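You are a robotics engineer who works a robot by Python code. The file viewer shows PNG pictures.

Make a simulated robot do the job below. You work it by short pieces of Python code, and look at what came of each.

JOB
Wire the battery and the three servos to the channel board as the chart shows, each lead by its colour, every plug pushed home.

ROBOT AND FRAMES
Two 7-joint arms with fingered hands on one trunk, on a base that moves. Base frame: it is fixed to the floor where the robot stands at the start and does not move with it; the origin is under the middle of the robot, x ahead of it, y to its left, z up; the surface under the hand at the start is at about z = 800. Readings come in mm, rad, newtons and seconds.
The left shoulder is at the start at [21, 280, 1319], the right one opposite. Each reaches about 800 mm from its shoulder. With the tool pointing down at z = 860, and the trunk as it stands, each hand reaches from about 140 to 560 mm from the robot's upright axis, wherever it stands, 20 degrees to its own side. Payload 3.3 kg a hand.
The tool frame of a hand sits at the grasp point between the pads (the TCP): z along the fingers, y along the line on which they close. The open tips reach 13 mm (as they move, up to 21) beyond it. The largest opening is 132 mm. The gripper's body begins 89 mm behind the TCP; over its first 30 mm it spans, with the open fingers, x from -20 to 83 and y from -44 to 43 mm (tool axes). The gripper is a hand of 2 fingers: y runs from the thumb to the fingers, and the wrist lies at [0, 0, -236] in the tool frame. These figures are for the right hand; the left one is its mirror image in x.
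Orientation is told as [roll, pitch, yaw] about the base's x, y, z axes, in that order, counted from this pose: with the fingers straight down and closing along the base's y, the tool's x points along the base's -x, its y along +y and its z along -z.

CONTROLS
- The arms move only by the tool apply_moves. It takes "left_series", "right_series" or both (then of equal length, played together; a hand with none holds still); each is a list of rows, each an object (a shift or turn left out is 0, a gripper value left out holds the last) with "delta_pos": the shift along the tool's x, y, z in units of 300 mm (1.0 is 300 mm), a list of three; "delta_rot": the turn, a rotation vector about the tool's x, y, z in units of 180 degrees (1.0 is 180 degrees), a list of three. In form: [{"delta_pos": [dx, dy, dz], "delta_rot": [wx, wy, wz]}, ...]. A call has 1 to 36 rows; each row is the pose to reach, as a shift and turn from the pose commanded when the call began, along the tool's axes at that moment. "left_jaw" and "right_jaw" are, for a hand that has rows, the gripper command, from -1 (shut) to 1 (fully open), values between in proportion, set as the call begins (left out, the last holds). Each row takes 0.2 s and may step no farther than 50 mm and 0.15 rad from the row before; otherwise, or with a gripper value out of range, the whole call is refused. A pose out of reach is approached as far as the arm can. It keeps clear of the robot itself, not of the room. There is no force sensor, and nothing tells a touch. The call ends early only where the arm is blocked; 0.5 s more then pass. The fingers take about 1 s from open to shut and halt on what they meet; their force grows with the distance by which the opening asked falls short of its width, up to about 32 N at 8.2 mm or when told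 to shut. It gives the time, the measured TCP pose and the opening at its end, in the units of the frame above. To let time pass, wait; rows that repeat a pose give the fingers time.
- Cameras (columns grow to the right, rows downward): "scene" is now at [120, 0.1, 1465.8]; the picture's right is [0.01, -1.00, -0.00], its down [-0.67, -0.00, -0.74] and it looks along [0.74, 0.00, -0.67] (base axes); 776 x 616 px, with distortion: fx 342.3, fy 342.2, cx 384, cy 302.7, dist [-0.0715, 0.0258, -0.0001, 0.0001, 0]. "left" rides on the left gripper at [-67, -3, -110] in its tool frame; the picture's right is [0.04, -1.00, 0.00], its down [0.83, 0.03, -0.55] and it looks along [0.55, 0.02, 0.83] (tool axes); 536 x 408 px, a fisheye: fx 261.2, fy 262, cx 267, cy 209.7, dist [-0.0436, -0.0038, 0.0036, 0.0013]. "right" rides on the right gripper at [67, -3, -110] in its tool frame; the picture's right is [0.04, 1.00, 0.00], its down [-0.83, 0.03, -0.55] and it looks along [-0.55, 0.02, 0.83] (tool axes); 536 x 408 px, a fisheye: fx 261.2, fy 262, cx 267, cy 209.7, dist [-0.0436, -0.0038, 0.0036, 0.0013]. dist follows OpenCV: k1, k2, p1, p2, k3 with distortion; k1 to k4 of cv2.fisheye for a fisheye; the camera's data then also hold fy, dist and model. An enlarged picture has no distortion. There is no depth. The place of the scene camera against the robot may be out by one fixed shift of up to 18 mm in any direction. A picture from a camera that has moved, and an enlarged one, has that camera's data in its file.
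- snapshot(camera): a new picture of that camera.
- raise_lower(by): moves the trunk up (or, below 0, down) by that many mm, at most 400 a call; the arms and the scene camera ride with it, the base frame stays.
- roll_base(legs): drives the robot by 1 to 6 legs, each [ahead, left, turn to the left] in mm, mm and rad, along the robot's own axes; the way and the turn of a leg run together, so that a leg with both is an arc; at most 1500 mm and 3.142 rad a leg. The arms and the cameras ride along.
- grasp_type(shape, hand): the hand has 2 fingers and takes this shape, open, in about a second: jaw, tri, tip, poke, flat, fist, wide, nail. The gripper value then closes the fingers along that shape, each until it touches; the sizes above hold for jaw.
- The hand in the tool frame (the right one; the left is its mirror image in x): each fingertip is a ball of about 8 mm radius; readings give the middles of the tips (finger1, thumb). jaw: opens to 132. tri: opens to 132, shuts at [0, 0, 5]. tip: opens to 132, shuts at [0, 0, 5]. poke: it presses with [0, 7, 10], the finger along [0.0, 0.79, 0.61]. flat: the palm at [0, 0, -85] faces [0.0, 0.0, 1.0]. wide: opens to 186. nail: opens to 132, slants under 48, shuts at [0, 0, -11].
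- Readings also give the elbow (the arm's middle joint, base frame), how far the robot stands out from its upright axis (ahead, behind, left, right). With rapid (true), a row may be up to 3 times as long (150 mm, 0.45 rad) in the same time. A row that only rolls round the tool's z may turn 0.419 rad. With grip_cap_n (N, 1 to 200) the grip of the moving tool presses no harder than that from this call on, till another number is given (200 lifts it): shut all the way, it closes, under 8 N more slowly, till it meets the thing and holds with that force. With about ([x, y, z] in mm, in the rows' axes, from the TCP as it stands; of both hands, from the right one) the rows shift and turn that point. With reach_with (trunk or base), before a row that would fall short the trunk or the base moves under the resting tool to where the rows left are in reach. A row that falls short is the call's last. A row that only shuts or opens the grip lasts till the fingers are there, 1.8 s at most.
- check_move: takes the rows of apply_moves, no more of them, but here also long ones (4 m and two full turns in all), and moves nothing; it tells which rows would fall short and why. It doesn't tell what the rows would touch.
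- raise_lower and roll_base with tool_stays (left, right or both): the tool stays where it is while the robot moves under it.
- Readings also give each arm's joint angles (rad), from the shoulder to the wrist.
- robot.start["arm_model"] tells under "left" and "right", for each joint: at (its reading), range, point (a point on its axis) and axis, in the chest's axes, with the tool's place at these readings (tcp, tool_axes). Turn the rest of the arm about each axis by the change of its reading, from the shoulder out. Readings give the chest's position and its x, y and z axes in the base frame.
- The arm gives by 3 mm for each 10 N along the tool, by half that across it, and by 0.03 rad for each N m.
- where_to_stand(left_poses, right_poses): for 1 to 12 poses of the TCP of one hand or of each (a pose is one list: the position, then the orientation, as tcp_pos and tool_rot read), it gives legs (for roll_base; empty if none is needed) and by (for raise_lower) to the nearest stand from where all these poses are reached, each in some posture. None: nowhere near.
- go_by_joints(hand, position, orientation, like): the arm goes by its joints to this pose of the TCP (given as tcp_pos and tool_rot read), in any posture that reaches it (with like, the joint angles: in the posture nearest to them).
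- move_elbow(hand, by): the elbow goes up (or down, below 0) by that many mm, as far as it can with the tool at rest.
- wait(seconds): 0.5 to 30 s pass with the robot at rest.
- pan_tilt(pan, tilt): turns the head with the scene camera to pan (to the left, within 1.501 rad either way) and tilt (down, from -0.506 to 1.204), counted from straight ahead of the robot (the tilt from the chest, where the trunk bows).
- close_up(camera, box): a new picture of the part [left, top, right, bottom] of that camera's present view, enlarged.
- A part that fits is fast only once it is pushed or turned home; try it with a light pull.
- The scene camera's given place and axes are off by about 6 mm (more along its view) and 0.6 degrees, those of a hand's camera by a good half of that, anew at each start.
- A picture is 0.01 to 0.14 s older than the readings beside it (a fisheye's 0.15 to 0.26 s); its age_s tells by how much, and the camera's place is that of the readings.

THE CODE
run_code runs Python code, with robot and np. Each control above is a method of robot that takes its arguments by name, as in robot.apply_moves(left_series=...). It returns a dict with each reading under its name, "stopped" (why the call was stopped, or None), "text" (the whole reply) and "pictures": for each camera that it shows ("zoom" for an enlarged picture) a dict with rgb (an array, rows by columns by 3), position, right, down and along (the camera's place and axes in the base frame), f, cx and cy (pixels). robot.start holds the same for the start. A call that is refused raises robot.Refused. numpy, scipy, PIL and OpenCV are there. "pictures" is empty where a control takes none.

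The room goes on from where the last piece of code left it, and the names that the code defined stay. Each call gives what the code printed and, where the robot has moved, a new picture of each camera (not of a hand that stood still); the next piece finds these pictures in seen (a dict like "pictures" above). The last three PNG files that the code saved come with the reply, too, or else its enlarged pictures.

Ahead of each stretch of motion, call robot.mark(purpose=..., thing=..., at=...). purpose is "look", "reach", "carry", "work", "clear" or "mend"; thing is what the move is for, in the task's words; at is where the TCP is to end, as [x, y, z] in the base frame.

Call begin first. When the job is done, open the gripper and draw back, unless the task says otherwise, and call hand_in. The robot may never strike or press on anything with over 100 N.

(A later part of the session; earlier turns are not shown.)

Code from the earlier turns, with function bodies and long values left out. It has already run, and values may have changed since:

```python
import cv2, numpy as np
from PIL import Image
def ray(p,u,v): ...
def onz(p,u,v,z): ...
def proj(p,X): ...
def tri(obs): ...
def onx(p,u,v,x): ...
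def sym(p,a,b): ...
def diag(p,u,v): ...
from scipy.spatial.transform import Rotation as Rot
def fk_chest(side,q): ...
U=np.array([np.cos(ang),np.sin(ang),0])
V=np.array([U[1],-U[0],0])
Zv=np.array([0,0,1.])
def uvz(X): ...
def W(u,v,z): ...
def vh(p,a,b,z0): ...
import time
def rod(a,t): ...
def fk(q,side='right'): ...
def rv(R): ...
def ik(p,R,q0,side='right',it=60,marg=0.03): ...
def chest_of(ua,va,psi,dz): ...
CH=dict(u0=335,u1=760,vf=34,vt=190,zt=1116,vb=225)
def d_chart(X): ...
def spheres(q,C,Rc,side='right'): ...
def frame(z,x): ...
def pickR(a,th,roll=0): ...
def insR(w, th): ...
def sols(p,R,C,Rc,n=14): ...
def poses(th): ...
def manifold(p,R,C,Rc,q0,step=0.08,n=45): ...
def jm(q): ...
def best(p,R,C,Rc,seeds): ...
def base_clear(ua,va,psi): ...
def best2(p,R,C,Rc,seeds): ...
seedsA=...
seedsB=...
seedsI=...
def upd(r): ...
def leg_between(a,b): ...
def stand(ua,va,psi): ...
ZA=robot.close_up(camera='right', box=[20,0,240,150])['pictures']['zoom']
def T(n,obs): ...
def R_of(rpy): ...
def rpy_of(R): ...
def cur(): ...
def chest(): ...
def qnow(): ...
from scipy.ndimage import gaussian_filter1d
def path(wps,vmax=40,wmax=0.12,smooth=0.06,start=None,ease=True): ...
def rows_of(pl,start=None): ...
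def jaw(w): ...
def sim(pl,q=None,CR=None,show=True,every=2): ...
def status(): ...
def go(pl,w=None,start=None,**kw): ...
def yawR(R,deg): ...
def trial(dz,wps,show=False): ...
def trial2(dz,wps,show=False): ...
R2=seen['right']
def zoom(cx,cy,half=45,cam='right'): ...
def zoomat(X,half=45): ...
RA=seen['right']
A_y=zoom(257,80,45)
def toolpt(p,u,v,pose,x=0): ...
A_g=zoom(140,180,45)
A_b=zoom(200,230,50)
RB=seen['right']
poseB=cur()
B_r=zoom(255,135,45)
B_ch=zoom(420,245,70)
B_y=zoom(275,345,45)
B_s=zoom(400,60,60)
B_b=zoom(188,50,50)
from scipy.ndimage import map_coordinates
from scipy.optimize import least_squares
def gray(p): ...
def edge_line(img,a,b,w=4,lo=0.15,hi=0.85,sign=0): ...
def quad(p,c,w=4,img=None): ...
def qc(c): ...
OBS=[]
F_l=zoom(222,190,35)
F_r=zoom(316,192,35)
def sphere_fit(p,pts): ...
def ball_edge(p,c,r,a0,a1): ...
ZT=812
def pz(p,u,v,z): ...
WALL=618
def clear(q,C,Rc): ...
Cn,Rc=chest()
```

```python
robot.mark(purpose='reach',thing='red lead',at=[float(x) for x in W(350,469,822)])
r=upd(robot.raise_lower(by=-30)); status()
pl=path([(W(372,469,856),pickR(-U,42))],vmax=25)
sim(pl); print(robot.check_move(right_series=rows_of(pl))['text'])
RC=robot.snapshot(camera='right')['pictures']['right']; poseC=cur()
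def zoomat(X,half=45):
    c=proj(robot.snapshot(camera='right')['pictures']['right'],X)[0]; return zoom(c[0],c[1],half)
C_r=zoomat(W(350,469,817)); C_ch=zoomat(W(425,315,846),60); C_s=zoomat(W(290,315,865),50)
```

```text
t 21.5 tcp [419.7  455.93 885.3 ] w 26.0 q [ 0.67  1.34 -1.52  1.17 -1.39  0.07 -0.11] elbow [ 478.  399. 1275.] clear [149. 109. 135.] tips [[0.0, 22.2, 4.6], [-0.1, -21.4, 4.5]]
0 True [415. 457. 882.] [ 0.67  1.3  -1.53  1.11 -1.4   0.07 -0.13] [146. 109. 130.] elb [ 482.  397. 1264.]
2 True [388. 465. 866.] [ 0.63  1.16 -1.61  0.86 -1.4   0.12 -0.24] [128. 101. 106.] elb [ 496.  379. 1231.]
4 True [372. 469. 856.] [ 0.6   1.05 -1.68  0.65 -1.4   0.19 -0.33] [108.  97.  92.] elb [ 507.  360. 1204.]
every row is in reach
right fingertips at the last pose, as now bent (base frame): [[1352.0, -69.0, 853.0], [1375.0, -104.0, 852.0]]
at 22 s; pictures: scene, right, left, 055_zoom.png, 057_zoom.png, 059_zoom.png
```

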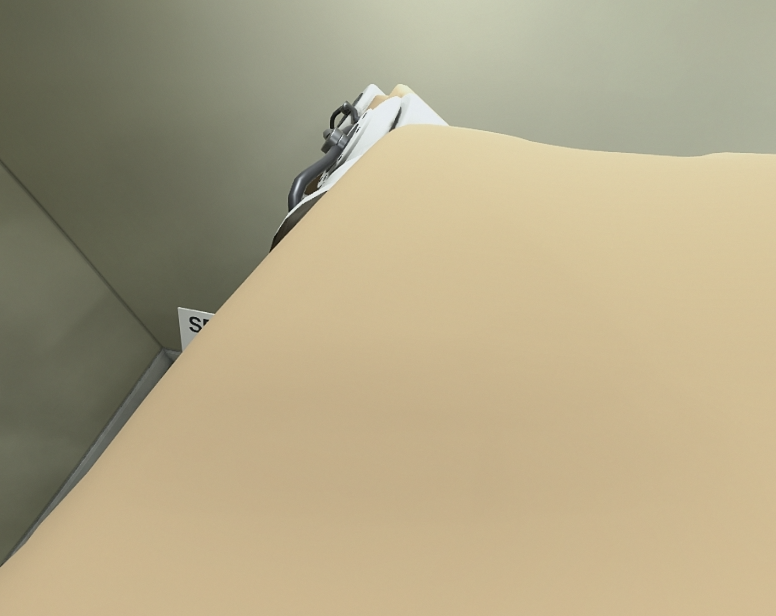

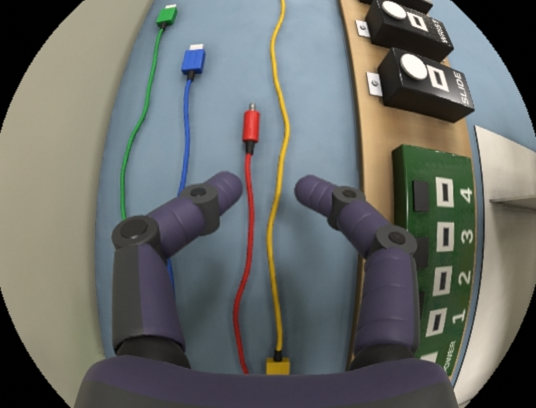

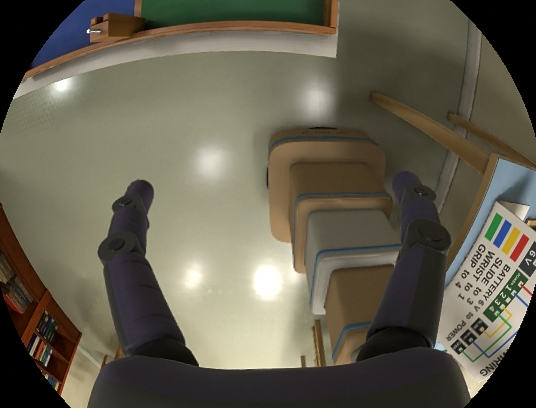

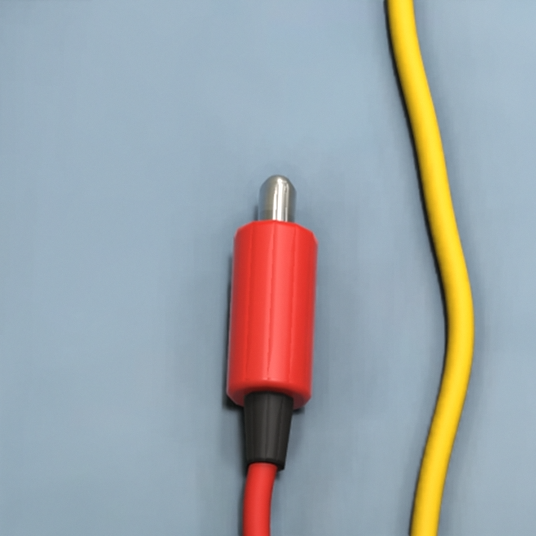

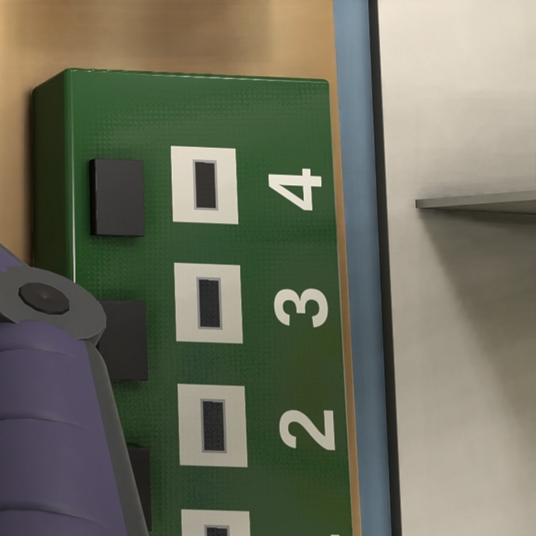

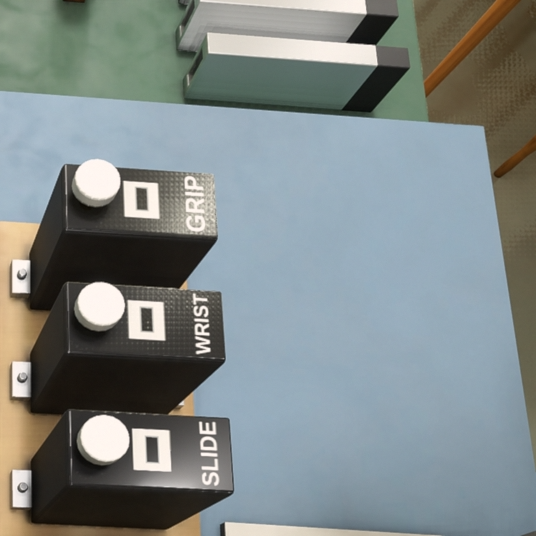

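```python
OBS.append(('c4',C_ch,poseC,quad(C_ch,[(171,146),(235,149),(239,224),(173,221)])))
OBS.append(('c3',C_ch,poseC,quad(C_ch,[(175,263),(240,265),(244,343),(177,341)])))
OBS.append(('c2',C_ch,poseC,quad(C_ch,[(178,384),(245,386),(248,467),(180,465)])))
OBS.append(('sl',C_s,poseC,quad(C_s,[(133,429),(170,430),(171,472),(134,470)],3)))
OBS.append(('wr',C_s,poseC,quad(C_s,[(128,300),(164,302),(165,341),(129,339)],3)))
OBS.append(('gr',C_s,poseC,quad(C_s,[(123,181),(158,183),(159,219),(124,217)],3)))
def byname(n): return [o for o in OBS if o[0]==n]
for n in ('c4','c3','c2','sl','wr','gr'):
    oo=byname(n)
    for i in range(len(oo)):
        for j in range(i+1,len(oo)): T(n,[(oo[i][1],*qc(oo[i][3])),(oo[j][1],*qc(oo[j][3]))])
T('FR',[(B_s,419,171),(C_s,484,127)])
T('foot',[(B_s,196,503),(C_s,221,523)])
T('gusset',[(B_ch,365,120),(C_ch,416,204)])
T('redtip',[(B_r,260,153),(C_r,278,175)])
print(poseC[1].T@(RC['position']-poseC[0]), uvz(RB['position']),uvz(RC['position']),uvz(RA['position']))
```

```text
c4 [405.05 333.57 872.39] [2.5 2.5]
c3 [432.48 315.11 846.87] [0.3 0.3]
c3 [438.35 319.09 854.81] [0.3 0.3]
c3 [435.48 340.35 880.53] [2.5 2.5]
c2 [472.43 319.28 854.86] [0.3 0.3]
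sl [307.3  318.27 870.19] [1.8 1.8]
wr [229.8  314.11 866.16] [1.4 1.4]
gr [152.43 312.13 864.51] [1.1 1.1]
FR [ -1.99  10.47 827.35] [2.3 2.3]
foot [318.3  233.27 828.64] [2.1 2.1]
gusset [404.35 250.1  851.25] [2.6 2.6]
redtip [281.12 474.17 726.4 ] [0.6 0.6]
[  67.06   -3.2  -111.01] [ 436.53  457.92 1042.  ] [ 435.69  459.04 1014.  ] [ 610.46  434.11 1086.5 ]
at 22 s; pictures: none, as the robot has not moved
```

```python
np.set_printoptions(precision=4)
print(seen['right']['position'],RC['position'],C_ch['position'],C_r['position'])
print(seen['right']['along'],RC['along'],C_ch['along'],RB['along'])
C_r2=zoomat(W(350,469,817)); C_ch2=zoomat(W(425,315,846),60); C_s2=zoomat(W(290,315,865),50)
print(C_ch2['position'],C_ch2['along'],C_ch2['cx'],C_ch['cx'],C_ch2['cy'],C_ch['cy'])
print(quad(C_ch2,[(175,263),(240,265),(244,343),(177,341)]),byname('c3')[-1][3])
np.set_printoptions(precision=2)
```

```text
[1413.8  -40.3 1014. ] [1413.8  -40.3 1014. ] [1413.8  -40.3 1014. ] [1413.8  -40.3 1014. ]
[-0.0814 -0.0276 -0.9963] [-0.0814 -0.0276 -0.9963] [-0.0814 -0.0276 -0.9963] [-0.0829 -0.0261 -0.9962]
[1413.8  -40.3 1014. ] [-0.0814 -0.0276 -0.9963] -269.1 -269.1 230.5 230.5
[[173.5783 262.199 ]
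 [239.4606 264.6697]
 [242.4701 343.0962]
 [175.7976 340.7019]] [[173.5694 262.2115]
 [239.4775 264.655 ]
 [242.4619 343.1132]
 [175.8157 340.6933]]
at 22 s; pictures: 062_zoom.png, 064_zoom.png, 066_zoom.png
```

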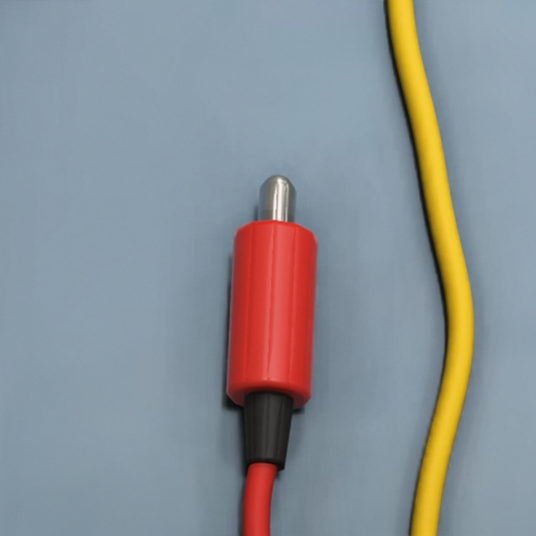

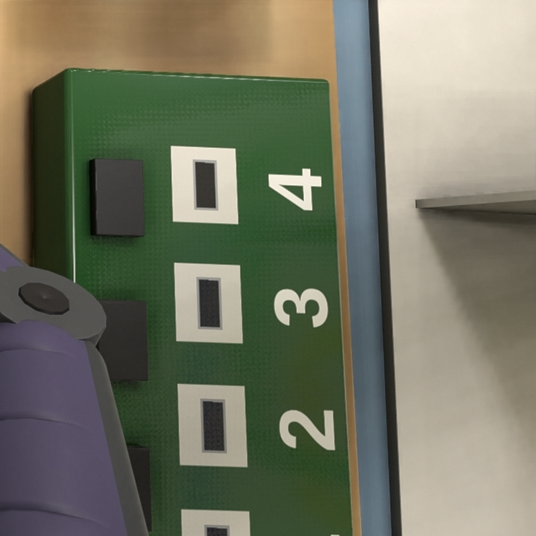

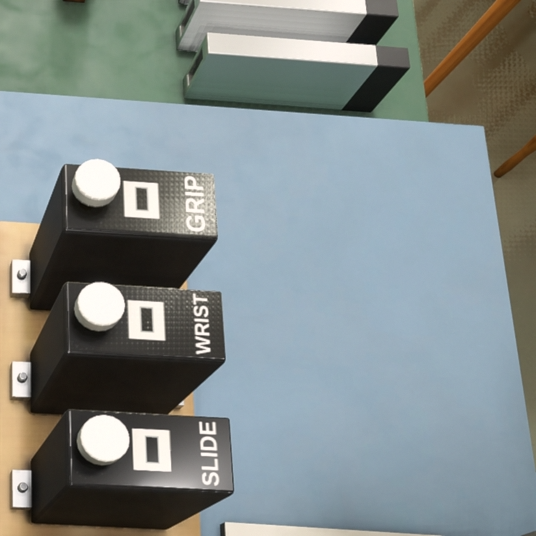

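```python
VIEWS={}  # name -> (position, axes) as given
def camR(p): 
    M=np.stack([p['right'],p['down'],p['along']],1).astype(float); a,_,b=np.linalg.svd(M); return a@b
def vkey(p): return tuple(np.round(p['position'],1))
def nrm(p,u,v):
    o,d=ray(p,u,v); c=np.array([d@p['right'],d@p['down'],d@p['along']]); return c/np.linalg.norm(c)
FREE=[('FR',B_s,(419,171)),('FR',C_s,(484,127)),('foot',B_s,(196,503)),('foot',C_s,(221,523)),('gus',B_ch,(365,120)),('gus',C_ch,(416,204)),('rt',B_r,(260,153)),('rt',C_r,(278,175))]
for i,(a,b) in enumerate([((232,228),(218,200)),((318,228),(310,200)),((232,353),(218,327)),((317,353),(311,327)),((247,399),(232,368)),((302,399),(294,368))]):
    FREE+= [('y%d'%i,A_y,a),('y%d'%i,B_y,b)]
names=['u0','v0','z0','phi','a','b','p','pw','s0','ps','vs','hs','ub','vb','hb']
x0=dict(u0=433,v0=315,z0=847,phi=0,a=22.9,b=19.9,p=35.1,pw=111.5,s0=-131,ps=74,vs=0,hs=18,ub=204,vb=0,hb=10)
def sock(m,n):
    l={'c3':(0,0,0),'c4':(-m['p'],0,0),'c2':(m['p'],0,0),'c1':(2*m['p'],0,0),'pw':(m['pw'],0,0),'sl':(m['s0'],m['vs'],m['hs']),'wr':(m['s0']-m['ps'],m['vs'],m['hs']),'gr':(m['s0']-2*m['ps'],m['vs'],m['hs']),'bat':(m['ub'],m['vb'],m['hb'])}[n]
    e1=np.cos(m['phi'])*U+np.sin(m['phi'])*V; e2=-np.sin(m['phi'])*U+np.cos(m['phi'])*V
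    c=W(m['u0'],m['v0'],m['z0'])+l[0]*e1+l[1]*e2+l[2]*Zv
    return c,np.array([c+su*m['a']/2*e1+sv*m['b']/2*e2 for su,sv in ((-1,1),(-1,-1),(1,-1),(1,1))]),e1,e2
def bundle(OBS,FREE,sp=2.0,sr=0.006,fs=True,verbose=True):
    vs=[]; vp={}
    for o in list(OBS)+list(FREE):
        k=vkey(o[1])
        if k not in vp: vs.append(k); vp[k]=(np.array(o[1]['position'],float),camR(o[1]))
    fn=sorted({f[0] for f in FREE}); f0=[]
    for n in fn:
        X,_=tri([(f[1],*f[2]) for f in FREE if f[0]==n]); f0.append(X)
    ob=[(o[0],vs.index(vkey(o[1])),np.array([nrm(o[1],*c) for c in o[3]]),o[1]['f']) for o in OBS]
    fr=[(fn.index(f[0]),vs.index(vkey(f[1])),nrm(f[1],*f[2]),f[1]['f']) for f in FREE]
    nv=len(vs); nm=len(names)
    def unpack(x): return dict(zip(names,x[:nm])),x[nm:nm+6*nv].reshape(nv,6),x[nm+6*nv:-1].reshape(-1,3),x[-1]
    def res(x):
        m,dv,F,k=unpack(x); cams=[(vp[v][0]+dv[i,:3],Rot.from_rotvec(dv[i,3:]).as_matrix()@vp[v][1]) for i,v in enumerate(vs)]; r=[]
        for n,i,d,f in ob:
            c=(sock(m,n)[1]-cams[i][0])@cams[i][1]; r.append(((c[:,:2]/c[:,2:]*(1+k)-d[:,:2]/d[:,2:])*f/0.3).ravel())
        for j,i,d,f in fr:
            c=(F[j]-cams[i][0])@cams[i][1]; r.append((c[:2]/c[2]*(1+k)-d[:2]/d[2])*f/1.2)
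        r.append((dv[:,:3]/sp).ravel()); r.append((dv[:,3:]/sr).ravel()); r.append([k/(0.01 if fs else 1e-6)])
        return np.concatenate(r)
    x=np.r_[[x0[n] for n in names],np.zeros(6*nv),np.ravel(f0),0]
    s=least_squares(res,x,x_scale='jac',loss='soft_l1'); m,dv,F,k=unpack(s.x)
    if verbose:
        print({n:round(float(v),3) for n,v in m.items()},'k',round(k,4),'rms',np.sqrt(np.mean(s.fun**2)).round(2))
        for i,v in enumerate(vs): print(uvz(np.array(v)),'dpos',np.array([dv[i,:3]@U,dv[i,:3]@V,dv[i,2]]),'drot mrad',1000*np.array([dv[i,3:]@U,dv[i,3:]@V,dv[i,5]]))
        for n,X in zip(fn,F): print(n,uvz(X),end='; ')
        print()
    return m,{v:dv[i] for i,v in enumerate(vs)},dict(zip(fn,F))
M,DV,FP=bundle(OBS,FREE)
```

```text
{'u0': 436.932, 'v0': 318.637, 'z0': 852.522, 'phi': 0.004, 'a': 22.353, 'b': 19.339, 'p': 34.242, 'pw': 108.713, 's0': -128.65, 'ps': 72.265, 'vs': 0.301, 'hs': 16.415, 'ub': 198.475, 'vb': -0.281, 'hb': 13.614} k 0.0004 rms 0.28
[ 610.46  434.11 1086.5 ] dpos [-0.32 -0.74 -0.22] drot mrad [-2.93 -0.19  0.72]
[ 436.53  457.92 1042.  ] dpos [2.65 1.35 1.88] drot mrad [ 0.8   8.49 -1.37]
[ 435.69  459.04 1014.  ] dpos [-1.43  0.02 -1.41] drot mrad [-2.3   0.19 -0.54]
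FR [ -8.06   2.57 821.47]; foot [312.46 219.51 815.19]; gus [401.14 218.1  823.24]; rt [334.56 469.62 826.86]; y0 [537.03 451.99 829.21]; y1 [536.47 434.06 829.7 ]; y2 [560.71 451.43 829.21]; y3 [560.13 433.35 829.71]; y4 [569.37 448.29 827.29]; y5 [568.97 436.26 827.66];
at 22 s; pictures: none, as the robot has not moved
```

```python
ZT=819.5
al=np.array([-0.5535,0.0225,0.8325]); al/=np.linalg.norm(al); rt=np.array([0.040,0.9992,0.0]); rt-=al*(rt@al); rt/=np.linalg.norm(rt)
RTC=np.stack([rt,np.cross(al,rt),al],1)
ds=[]
for p,c,a0,a1 in ((F_l,(318,258),-105,50),(F_r,(220,272),125,280)):
    d,sa=sphere_fit(p,ball_edge(p,c,120,a0,a1)); ds.append(RTC@(camR(p).T@d))
mid=(ds[0]+ds[1])/np.linalg.norm(ds[0]+ds[1]); PTC=np.array([0,0.2,4.7])-mid*133.0
print('camera in tool',PTC,[PTC+d*133/(d@mid) for d in ds])
def tool_from_cam(pos,Rcam): R=Rcam@RTC.T; return pos-R@PTC,R
def withpose(p,pos,Rcam):
    q=dict(p); q['position']=pos; q['right'],q['down'],q['along']=Rcam.T; return q
def corr(p):
    d=DV[vkey(p)]; return withpose(p,np.array(p['position'])+d[:3],Rot.from_rotvec(d[3:]).as_matrix()@camR(p))
Cc=corr(C_r)
print('redB tip',pz(Cc,278,175,ZT+6),'front',pz(Cc,275,232,ZT+6),'rear',pz(Cc,268,398,ZT+6),pz(Cc,231,310,ZT+6),pz(Cc,314,310,ZT+6),'cable',pz(Cc,459,320,ZT+2))
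TT=tool_from_cam(Cc['position'],camR(Cc)); print(uvz(TT[0]),uvz(cur()[0]))
def tcp_for(ball,R): return ball-R[:,2]*4.7
Rg=pickR(-U,42)
pl=path([(tcp_for(W(364,469.5,846),Rg),Rg)],vmax=25,start=TT)
r=go(pl,start=TT)
```

```text
camera in tool [  65.03   -3.   -111.27] [array([ -0.44, -21.63,   5.06]), array([ 0.44, 22.03,  4.34])]
redB tip [333.78 469.65 825.5 ] front [342.59 469.76 825.5 ] rear [367.88 469.84 825.5 ] [354.79 475.79 825.5 ] [354.28 463.57 825.5 ] cable [353.22 441.73 821.5 ]
[416.13 456.52 884.98] [419.7  455.93 885.3 ]
t 22.9 tcp [370.78 470.31 848.4 ] w 26.0 q [ 0.65  1.05 -1.88  0.7  -1.29  0.33 -0.25] elbow [ 509.  358. 1210.] clear [112.  95.  80.] tips [[0.0, 22.2, 4.6], [-0.1, -21.4, 4.5]]
at 23 s; pictures: scene, right
```

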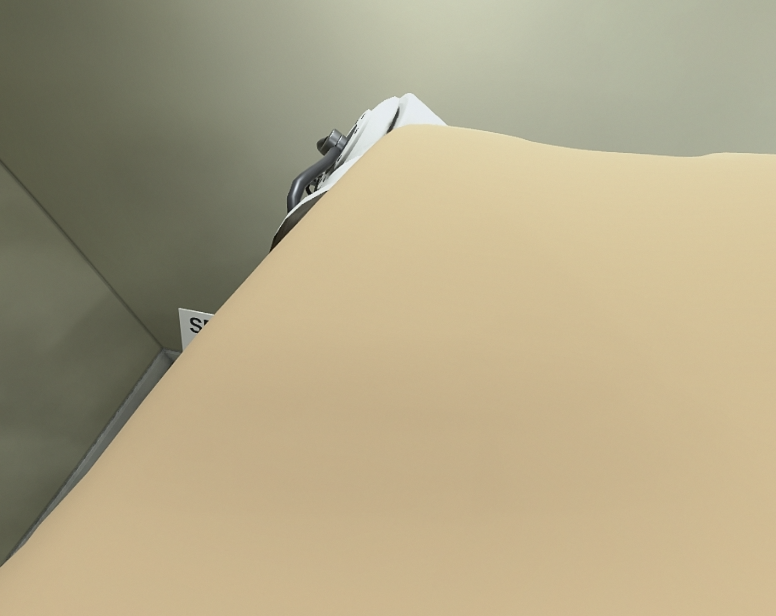

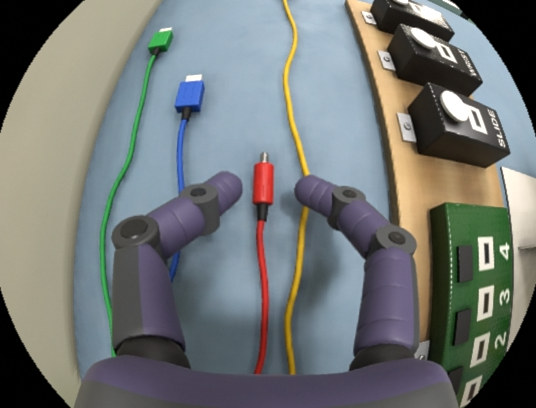

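```python
def snap(): return robot.snapshot(camera='right')['pictures']['right']
def detect(z,pred,maxshift=70):
    img=z['rgb'].astype(float); g=img.min(2); g=cv2.GaussianBlur(g,(0,0),1.0)
    size=np.sqrt(cv2.contourArea(pred.astype(np.float32))); best=None
    # search the shift that best matches the frame's outline
    gx=cv2.Sobel(g,cv2.CV_64F,1,0,ksize=5); gy=cv2.Sobel(g,cv2.CV_64F,0,1,ksize=5); gx=cv2.GaussianBlur(gx,(0,0),1.5); gy=cv2.GaussianBlur(gy,(0,0),1.5)
    c=pred.mean(0); pts=[];ns=[]
    for i in range(4):
        a,b=pred[i],pred[(i+1)%4]; d=(b-a)/np.linalg.norm(b-a); n=np.array([-d[1],d[0]]); n*=np.sign(n@(c-a))
        for t in np.linspace(.1,.9,9): pts.append(a+(b-a)*t); ns.append(n)
    pts=np.array(pts); ns=np.array(ns); H,Wd=g.shape
    sh=np.mgrid[-maxshift:maxshift+1:1,-maxshift:maxshift+1:1].reshape(2,-1).T
    for sc in (0.95,0.975,1,1.025,1.05):
        q=(c+(pts-c)*sc)[None]+sh[:,None]; xi=np.clip(q[...,0].round().astype(int),0,Wd-1); yi=np.clip(q[...,1].round().astype(int),0,H-1)
        e=np.clip(gx[yi,xi]*ns[:,0]+gy[yi,xi]*ns[:,1],-300,1200).mean(1); k=e.argmax()
        if best is None or e[k]>best[0]: best=(e[k],c+(pred-c)*sc+sh[k])
    cq=quad(z,best[1],3.5,img=img.min(2))
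    return cq,best[0],np.abs(cq-best[1]).max()
def look_sockets(ns,half=40,add=True):
    full=snap(); out=[]
    for n in ns:
        c,cs,_,_=sock(M,n); px=proj(full,c)[0]
        if not(10<px[0]<526 and 10<px[1]<398): print(n,'outside',px); continue
        h=max(half,np.abs(proj(full,cs)-px).max()+18)
        z=zoom(px[0],px[1],h); pred=proj(z,cs); cq,sc,dv=detect(z,pred)
        print(n,'score',round(sc),'refine',round(dv,1),'shift',(cq-pred).mean(0).round(1))
        if sc>500 and dv<5: out.append((n,z,cur(),cq))
    if add: OBS.extend(out)
    return out
def show(z,pts=(),name='v.png',lines=()):
    im=np.ascontiguousarray(z['rgb']).copy()
    for p in pts: cv2.drawMarker(im,(int(round(p[0])),int(round(p[1]))),(255,0,255),cv2.MARKER_CROSS,9,1)
    for a,b in lines: cv2.line(im,tuple(int(round(x*16)) for x in a),tuple(int(round(x*16)) for x in b),(0,255,255),1,cv2.LINE_AA,4)
    Image.fromarray(im).save(name)
oo=look_sockets(['c4','c3','c2','sl','wr'])
M,DV,FP=bundle(OBS,FREE)
D_r=zoom(264,188,45); Dc=corr(D_r)
show(D_r,proj(Dc,[W(333.8,469.65,825.5),W(342.6,469.8,825.5),W(367.9,469.8,825.5)]))
TT=tool_from_cam(Dc['position'],camR(Dc)); print(uvz(TT[0]),uvz(cur()[0]))
```

```text
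c4 score 1200 refine 2.4 shift [-9.9 -0.1]
c3 score 1200 refine 2.5 shift [-6.5 -0.9]
c2 score 1200 refine 2.5 shift [-8.7 -2.1]
sl score 1058 refine 3.4 shift [-3.8  0.3]
wr score 1140 refine 2.6 shift [-3.6 -0.4]
{'u0': 437.149, 'v0': 318.913, 'z0': 851.562, 'phi': 0.004, 'a': 22.389, 'b': 19.368, 'p': 34.289, 'pw': 108.873, 's0': -129.04, 'ps': 72.457, 'vs': 0.085, 'hs': 16.208, 'ub': 198.76, 'vb': -0.273, 'hb': 13.687} k 0.0031 rms 0.7
[ 610.46  434.11 1086.5 ] dpos [-0.18 -0.36 -0.23] drot mrad [-2.9   0.76  1.17]
[ 436.53  457.92 1042.  ] dpos [2.99 1.81 1.76] drot mrad [ 0.62  8.42 -0.87]
[ 435.69  459.04 1014.  ] dpos [-1.1   0.5  -1.71] drot mrad [-2.27  0.21 -0.  ]
[408.18 473.49 973.4 ] dpos [-0.37 -0.97  0.21] drot mrad [ 0.46  4.45 -0.6 ]
FR [ -8.53   2.76 820.32]; foot [312.45 219.73 814.06]; gus [401.26 218.36 822.23]; rt [334.35 470.2  825.1 ]; y0 [537.49 452.41 828.13]; y1 [536.91 434.45 828.63]; y2 [561.21 451.83 828.14]; y3 [560.61 433.72 828.64]; y4 [569.88 448.68 826.21]; y5 [569.47 436.63 826.58]; 
[369.96 468.37 850.44] [370.78 470.31 848.4 ]
at 23 s; pictures: v.png
```

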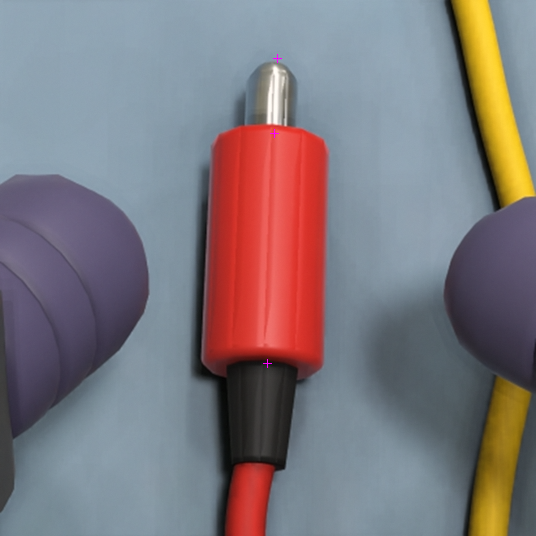

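```python
def redness(p):
    a=p['rgb'].astype(float); return a[...,0]-0.5*(a[...,1]+a[...,2])
def plane_of(p,L):
    K=np.array([[p['f'],0,p['cx']],[0,p['f'],p['cy']],[0,0,1]]); n=camR(p)@(K.T@L); return n/np.linalg.norm(n)
E=[]
for z,l,r_ in ((B_r,((222,212),(216,345)),((296,215),(291,345))),(C_r,((234,240),(227,392)),((317,240),(310,392))),(D_r,((211,145),(202,355)),((329,145),(324,355)))):
    zc=corr(z); img=redness(z)
    for a,b in (l,r_): E.append((zc['position'],plane_of(zc,edge_line(img,a,b))))
for zc_ in (821,823,825,827):
    out=[]
    for i in range(3):
        vv=[]
        for o,n in E[2*i:2*i+2]:
            # v where this tangent plane cuts the height zc_ at u=355
            a=W(355,0,zc_); vv.append(((o-a)@n)/(V@n))
        out.append((round(abs(vv[0]-vv[1]),2),round(np.mean(vv),2)))
    print(zc_,out)
for z,pt in ((B_r,(260,153)),(C_r,(278,175)),(D_r,(273,61))): FREE.append(('rt2',z,pt))
for z,pt in ((B_r,(248,413)),(C_r,(263,463)),(D_r,(256,463))): FREE.append(('rrel',z,pt))
M,DV,FP=bundle(OBS,FREE)
```

```text
821 [(np.float64(12.4), np.float64(470.44)), (np.float64(12.48), np.float64(470.45)), (np.float64(12.55), np.float64(470.07))]
823 [(np.float64(12.29), np.float64(470.34)), (np.float64(12.35), np.float64(470.33)), (np.float64(12.39), np.float64(470.1))]
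825 [(np.float64(12.18), np.float64(470.24)), (np.float64(12.22), np.float64(470.21)), (np.float64(12.23), np.float64(470.13))]
827 [(np.float64(12.07), np.float64(470.14)), (np.float64(12.09), np.float64(470.1)), (np.float64(12.06), np.float64(470.16))]
{'u0': 437.16, 'v0': 319.012, 'z0': 851.906, 'phi': 0.004, 'a': 22.374, 'b': 19.357, 'p': 34.264, 'pw': 108.797, 's0': -128.998, 'ps': 72.434, 'vs': 0.039, 'hs': 16.137, 'ub': 198.638, 'vb': -0.264, 'hb': 13.683} k 0.0018 rms 0.68
[ 610.46  434.11 1086.5 ] dpos [-0.15 -0.33 -0.29] drot mrad [-2.94  0.51  1.12]
[ 436.53  457.92 1042.  ] dpos [2.96 1.77 1.75] drot mrad [ 0.42  8.49 -0.94]
[ 435.69  459.04 1014.  ] dpos [-1.14  0.43 -1.59] drot mrad [-2.86  0.35 -0.05]
[408.18 473.49 973.4 ] dpos [-0.36 -0.93  0.21] drot mrad [ 1.01  4.64 -0.4 ]
FR [-10.39   0.82 819.6 ]; foot [312.31 219.45 814.04]; gus [401.24 218.15 822.28]; rrel [378.78 470.57 827.71]; rt [334.67 470.19 826.05]; rt2 [334.95 470.14 826.69]; y0 [537.42 452.44 828.56]; y1 [536.85 434.49 829.05]; y2 [561.12 451.86 828.57]; y3 [560.53 433.77 829.07]; y4 [569.79 448.72 826.64]; y5 [569.38 436.67 827.01];
at 23 s; pictures: none, as the robot has not moved
```

```python
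ZT=820
Dc=corr(D_r); TT=tool_from_cam(Dc['position'],camR(Dc))
pl=path([(tcp_for(W(357.5,470.15,828.4),Rg),Rg)],vmax=12,start=TT)
r=go(pl,w=21,start=TT)
oo=look_sockets(['c4','c3','c2','sl'])
M,DV,FP=bundle(OBS,FREE)
E_r=zoom(266,188,50); Ec=corr(E_r); TT=tool_from_cam(Ec['position'],camR(Ec)); print('ball',uvz(TT[0]+4.7*TT[1][:,2]))
show(E_r,proj(Ec,[W(334.7,470.15,826),W(357.5,470.15,826)]))
```

```text
t 24.2 tcp [363.42 472.09 833.3 ] w 21.1 q [ 0.59  0.91 -2.    0.48 -1.24  0.48 -0.29] elbow [ 513.  331. 1174.] clear [83. 95. 60.] tips [[0.3, 17.5, 5.4], [1.0, -18.5, 4.2]]
c4 score 1200 refine 3.8 shift [12.6  8.4]
c3 score 1200 refine 3.8 shift [16.9 14.1]
c2 score 1200 refine 3.8 shift [23.6 24.1]
sl score 1040 refine 3.0 shift [13.   2.1]
{'u0': 438.013, 'v0': 319.981, 'z0': 853.673, 'phi': 0.004, 'a': 22.193, 'b': 19.21, 'p': 34.018, 'pw': 107.999, 's0': -127.938, 'ps': 71.822, 'vs': 0.141, 'hs': 16.103, 'ub': 197.167, 'vb': -0.229, 'hb': 13.633} k 0.0006 rms 0.67
[ 610.46  434.11 1086.5 ] dpos [-0.37 -0.28 -0.51] drot mrad [-3.14  0.02  1.24]
[ 436.53  457.92 1042.  ] dpos [3.7  1.7  1.85] drot mrad [ 0.46  8.79 -1.01]
[ 435.69  459.04 1014.  ] dpos [-0.33  0.35 -1.21] drot mrad [-2.83  0.58 -0.15]
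[408.18 473.49 973.4 ] dpos [ 0.59 -1.1   0.94] drot mrad [ 1.01  4.97 -0.67]
[403.6  473.02 955.9 ] dpos [-1.99  0.48 -0.73] drot mrad [-1.81  1.29  0.36]
FR [ -5.61   4.69 821.85]; foot [314.17 221.26 816.21]; gus [402.39 219.92 824.34]; rrel [380.02 470.41 829.52]; rt [336.39 470.01 828.23]; rt2 [336.58 469.97 828.73]; y0 [537.53 452.42 830.52]; y1 [536.96 434.6  831.01]; y2 [561.06 451.85 830.53]; y3 [560.47 433.88 831.03]; y4 [569.66 448.73 828.62]; y5 [569.25 436.77 828.99]; 
ball [357.39 471.57 829.75]
at 24 s; pictures: scene, right, v.png
```

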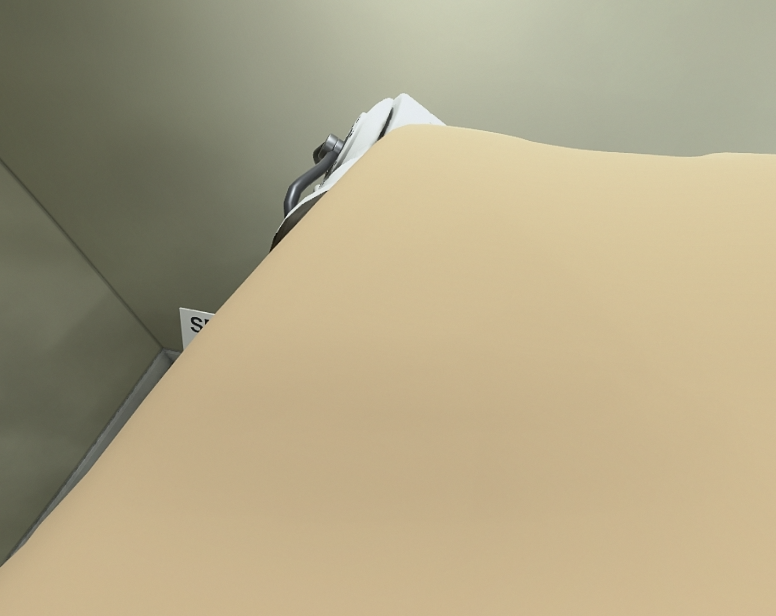

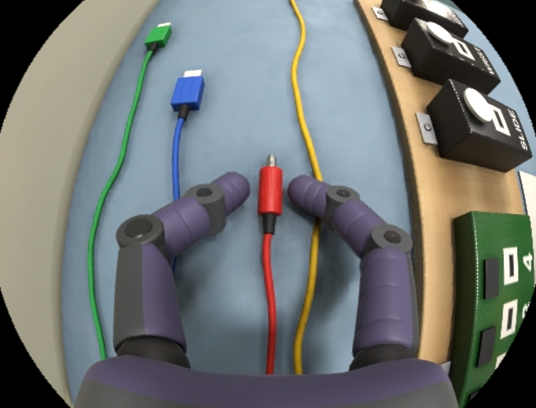

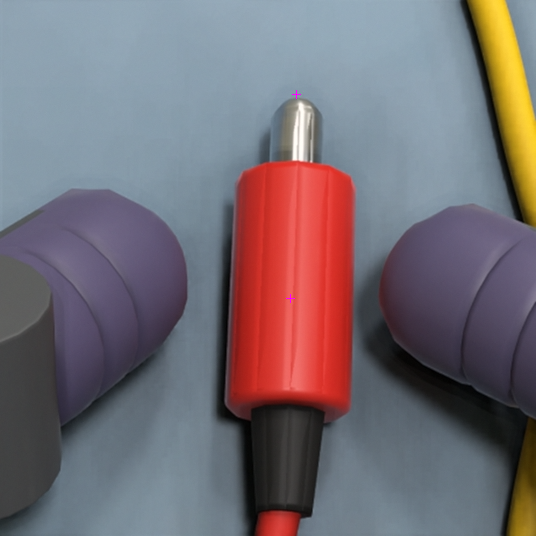

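```python
ZT=822
ZERO=dict(delta_pos=[0,0,0],delta_rot=[0,0,0])
def grip(w,n=1,**kw):
    r=upd(robot.apply_moves(right_series=[ZERO]*n,right_jaw=jaw(w),**kw)); status(); return r
r=grip(0,grip_cap_n=25)
G_r=zoom(266,188,50)
```

```text
t 24.9 tcp [361.45 474.38 833.7 ] w 7.6 q [ 0.59  0.91 -2.    0.47 -1.24  0.48 -0.29] elbow [ 512.  333. 1176.] clear [83. 94. 58.] tips [[-0.6, 13.5, 5.4], [0.1, -12.5, 5.0]]
at 25 s; pictures: scene, right, 085_zoom.png
```

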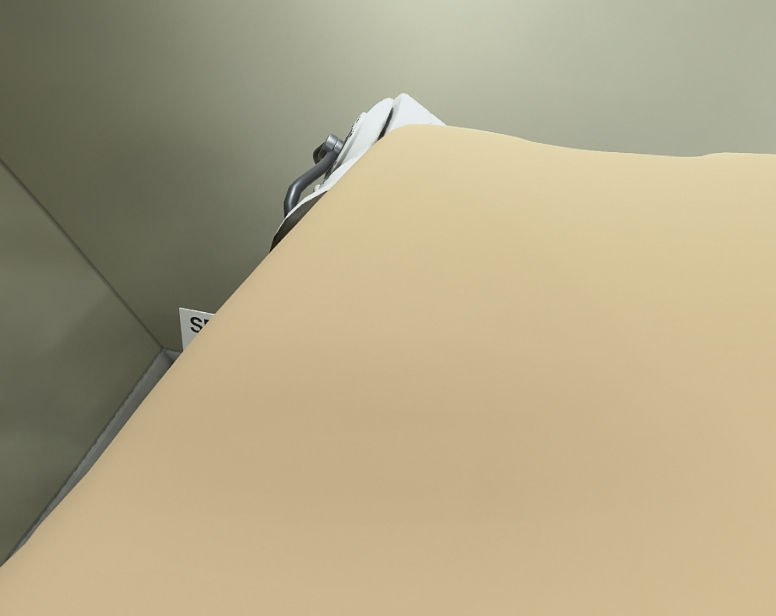

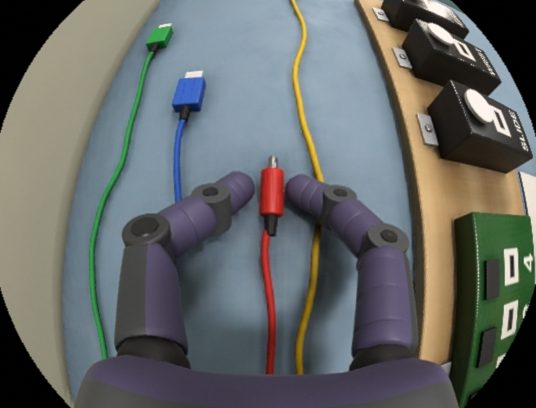

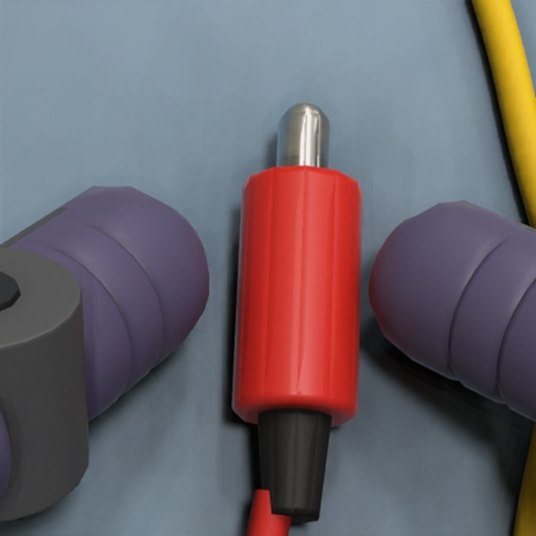

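```python
a=snap(); print(a['age_s'],a['position'])
time.sleep(0.4)
b=snap(); print(b['age_s'],b['position'],np.abs(cv2.GaussianBlur(a['rgb'].astype(float)-b['rgb'],(0,0),2)).max())
G_r=zoom(266,188,50)
```

```text
0.233 [1394.2  -71.2  954.9]
0.233 [1394.2  -71.2  954.9] 8.5094651497792
at 25 s; pictures: 089_zoom.png
```

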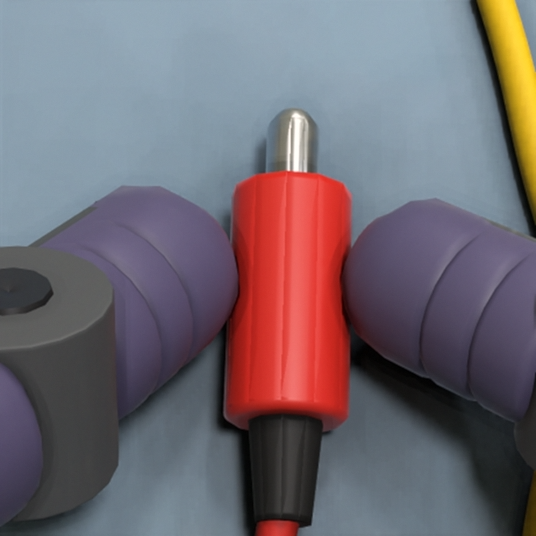

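```python
def intool(p): return withpose(p,PTC,RTC)
def red_in_hand(z,l,r_,tip,D=12.05):
    zt_=intool(z); img=redness(z); n1=plane_of(zt_,edge_line(img,*l)); n2=plane_of(zt_,edge_line(img,*r_))
    o,dc=ray(zt_,*np.mean([*l,*r_],0)); n1*=np.sign(n1@dc); n2*=np.sign(n2@dc)
    a=np.cross(n1,n2); a/=np.linalg.norm(a); ot,dt=ray(zt_,*tip); a*=np.sign(a@(dt-dc))
    c=PTC+np.linalg.solve(np.stack([n1,n2,a]),[D/2,D/2,0])
    t=np.linalg.lstsq(np.stack([a,-dt],1),PTC-c,rcond=None)[0]
    return c+a*t[0],a
tip,a=red_in_hand(G_r,((233,195),(223,405)),((352,200),(348,408)),(294,108)); print(tip,a,np.degrees(np.arctan2(a[0],a[2])), 'ball to axis',np.cross(np.array([0,0.3,5])-tip,a),(tip-[0,0,5])@a)
def ins_pose(tipw,tip_t,a_t,w):
    # tool pose that stands the plug upright, tip at tipw, wrist toward w
    A=frame(a_t,[1,0,0]); B=frame(-Zv,w); R=B@A.T; return tipw-R@tip_t,R
th=np.radians(42); a_n=np.array([np.sin(th),0,np.cos(th)]); tip_n=np.array([0,0.3,4.7])+a_n*22
pw=sock(M,'pw')[0]; print(uvz(pw))
p,R=cur(); pe,Re=ins_pose(pw+16*Zv,tip_n,a_n,V)
def mid(Ra,Rb,t): return Ra@Rot.from_rotvec(t*Rot.from_matrix(Ra.T@Rb).as_rotvec()).as_matrix()
wp=[(p+28*Zv+6*U,R),(W(430,440,915),mid(R,Re,0.4)),(W(520,350,925),mid(R,Re,0.92)),(pe,Re)]
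pl=path(wp); qs=sim(pl); print(len(pl),robot.check_move(right_series=rows_of(pl))['text'])
```

```text
[11.22  1.46 22.68] [0.62 0.   0.79] 38.13476979819534 ball to axis [-0.83 -2.09  0.67] 20.8423774949518
[546.01 320.4  853.67]
0 True [364. 474. 840.] [ 0.61  0.96 -1.94  0.55 -1.27  0.4  -0.3 ] [95. 94. 65.] elb [ 513.  343. 1188.]
2 True [378. 468. 869.] [ 0.67  1.23 -1.73  0.99 -1.31  0.16 -0.28] [139. 100.  99.] elb [ 490.  387. 1248.]
4 True [395. 459. 885.] [ 0.7   1.41 -1.67  1.28 -1.24  0.11 -0.36] [158. 105. 122.] elb [ 463.  408. 1290.]
6 True [412. 450. 900.] [ 0.73  1.55 -1.64  1.45 -1.16  0.13 -0.51] [170. 105. 143.] elb [ 439.  417. 1322.]
8 True [430. 438. 912.] [ 0.74  1.66 -1.63  1.55 -1.07  0.19 -0.68] [174. 101. 159.] elb [ 420.  421. 1345.]
10 True [449. 421. 917.] [ 0.75  1.72 -1.64  1.6  -0.97  0.28 -0.86] [177.  98. 166.] elb [ 408.  422. 1358.]
12 True [467. 403. 919.] [ 0.75  1.74 -1.66  1.61 -0.86  0.39 -1.03] [178.  94. 168.] elb [ 402.  422. 1363.]
14 True [486. 384. 921.] [ 0.74  1.73 -1.68  1.58 -0.77  0.52 -1.2 ] [177.  88. 156.] elb [ 403.  422. 1361.]
16 True [506. 364. 922.] [ 0.73  1.69 -1.7   1.52 -0.69  0.67 -1.37] [176.  81. 141.] elb [ 411.  422. 1352.]
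18 True [530. 339. 910.] [ 0.72  1.58 -1.74  1.4  -0.59  0.82 -1.51] [171.  80. 112.] elb [ 431.  419. 1327.]
20 True [546. 324. 895.] [ 0.7   1.49 -1.76  1.31 -0.52  0.9  -1.57] [165.  84.  89.] elb [ 448.  414. 1305.]
21 every row is in reach
right fingertips at the last pose, as now bent (base frame): [[1419.0, 132.0, 889.0], [1440.0, 146.0, 889.0]]
at 25 s; pictures: scene, right
```

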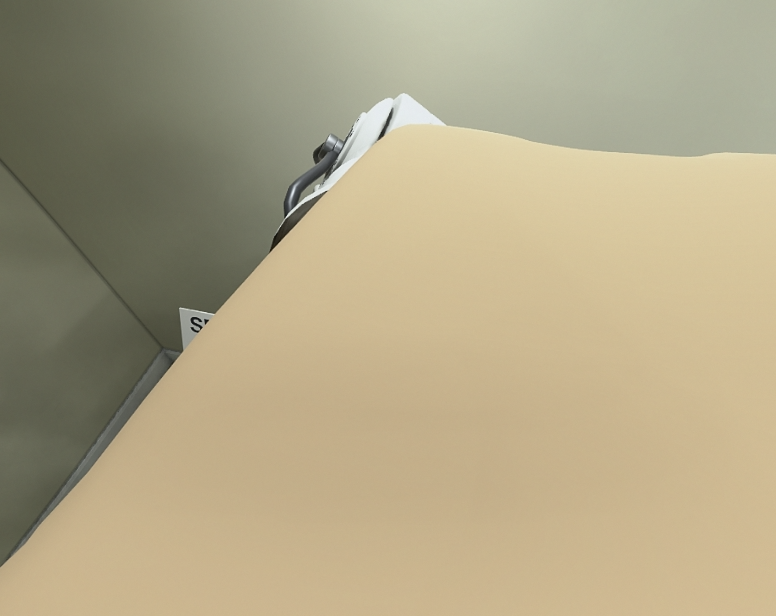

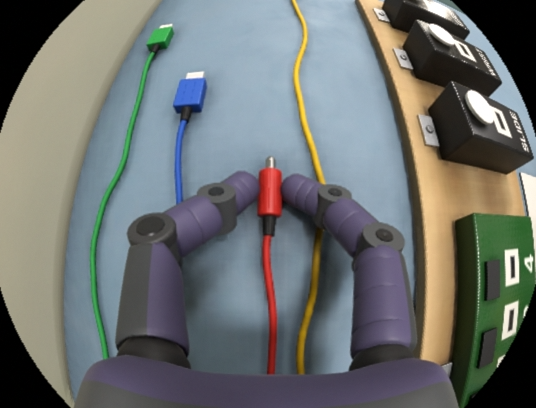

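```python
robot.mark(purpose='carry',thing='red lead plug to POWER',at=[float(x) for x in pe-24*Zv])
r=go(pl)
time.sleep(0.5)
H_r=zoom(266,160,60)
```

```text
t 29.9 tcp [546.51 321.99 893.4 ] w 0.2 q [ 0.75  1.5  -1.83  1.33 -0.47  0.89 -1.55] elbow [ 449.  412. 1311.] clear [167.  85.  89.] tips [[-0.6, 4.6, 5.3], [-0.5, -4.1, 4.2]]
at 30 s; pictures: scene, right, 093_zoom.png
```

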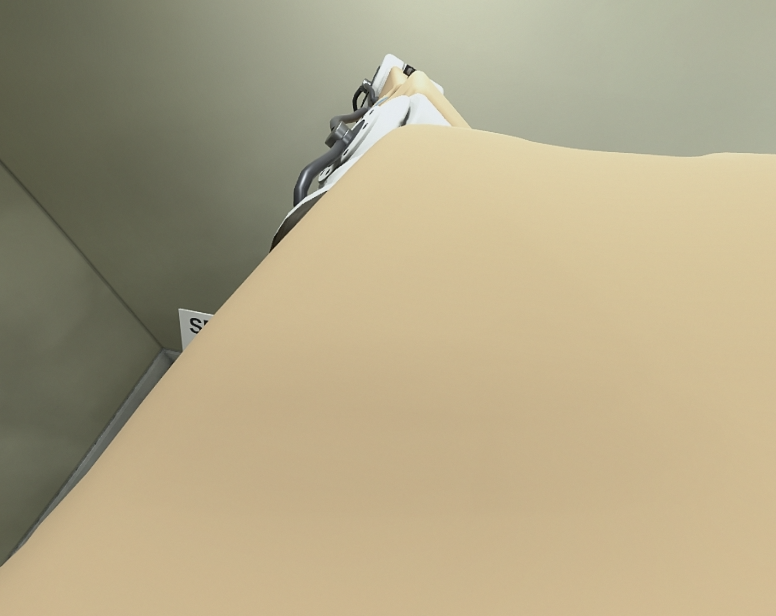

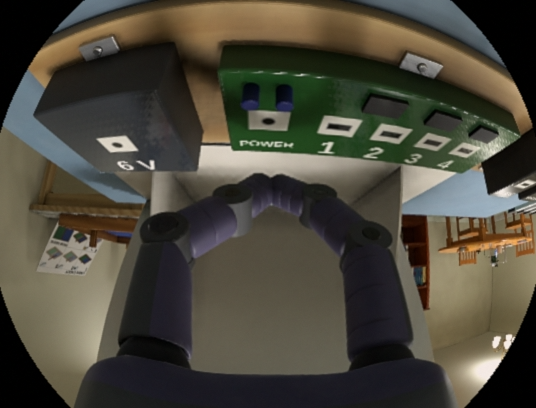

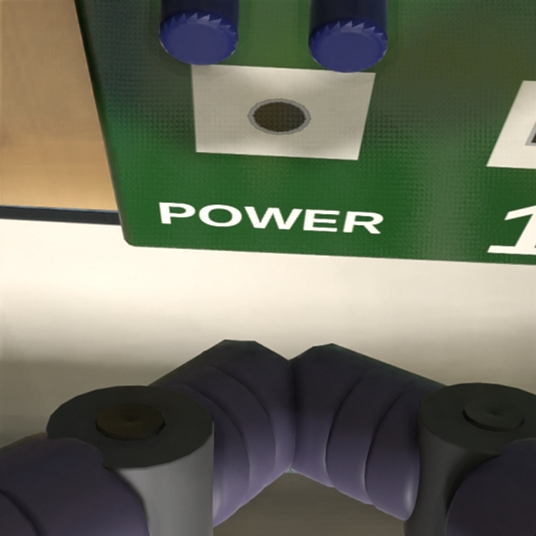

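```python
oo=look_sockets(['bat','c1','c2','c3','c4'])
OBS.append(('pw',H_r,cur(),quad(H_r,[(192,65),(375,72),(359,159),(196,153)])[[1,2,3,0]]))
M,DV,FP=bundle(OBS,FREE)
Hc=corr(H_r); TT=tool_from_cam(Hc['position'],camR(Hc)); print(uvz(TT[0]),uvz(cur()[0]))
for n in ('bat','pw','c1','c3','c4','sl','wr','gr'): print(n,uvz(sock(M,n)[0]))
z=zoom(266,60,130)
```

```text
bat score 1194 refine 3.6 shift [-27.1 -46.9]
c1 score 1049 refine 4.0 shift [-12.1 -63.5]
c2 score 1156 refine 3.1 shift [ -4.8 -52. ]
c3 score 1195 refine 4.4 shift [  0.2 -39.6]
c4 score 1193 refine 1.9 shift [  3.3 -29.8]
{'u0': 438.07, 'v0': 319.618, 'z0': 852.129, 'phi': 0.004, 'a': 22.312, 'b': 19.322, 'p': 34.218, 'pw': 108.634, 's0': -128.675, 'ps': 72.221, 'vs': 0.138, 'hs': 16.203, 'ub': 198.301, 'vb': 0.009, 'hb': 14.06} k 0.0012 rms 0.66
[ 610.46  434.11 1086.5 ] dpos [ 0.51  0.27 -0.59] drot mrad [-2.21  0.6   1.02]
[ 436.53  457.92 1042.  ] dpos [3.78 2.13 1.55] drot mrad [ 0.36  8.9  -0.86]
[ 435.69  459.04 1014.  ] dpos [-0.27  0.79 -1.71] drot mrad [-2.94  0.63  0.04]
[408.18 473.49 973.4 ] dpos [ 0.53 -0.58  0.18] drot mrad [ 0.92  4.91 -0.48]
[403.6  473.02 955.9 ] dpos [-2.08  1.   -1.63] drot mrad [-1.84  1.17  0.59]
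[550.9  444.31 929.3 ] dpos [-1.83 -2.78  3.44] drot mrad [ 3.72  1.01 -1.75]
FR [ -8.     2.76 820.1 ]; foot [313.5  220.37 814.42]; gus [402.22 218.97 822.59]; rrel [379.77 470.94 827.86]; rt [335.85 470.55 826.47]; rt2 [336.11 470.49 827.09]; y0 [538.2  452.82 828.85]; y1 [537.62 434.9  829.33]; y2 [561.85 452.24 828.87]; y3 [561.26 434.18 829.37]; y4 [570.5  449.1  826.96]; y5 [570.1  437.08 827.32]; 
[545.9  318.55 894.17] [546.51 321.99 893.4 ]
bat [636.37 320.34 866.19]
pw [546.7  320.01 852.13]
c1 [506.5  319.86 852.13]
c3 [438.07 319.62 852.13]
c4 [403.85 319.5  852.13]
sl [309.4  319.3  868.33]
wr [237.17 319.04 868.33]
gr [164.95 318.78 868.33]
at 30 s; pictures: 099_zoom.png, 100_zoom.png, 101_zoom.png
```

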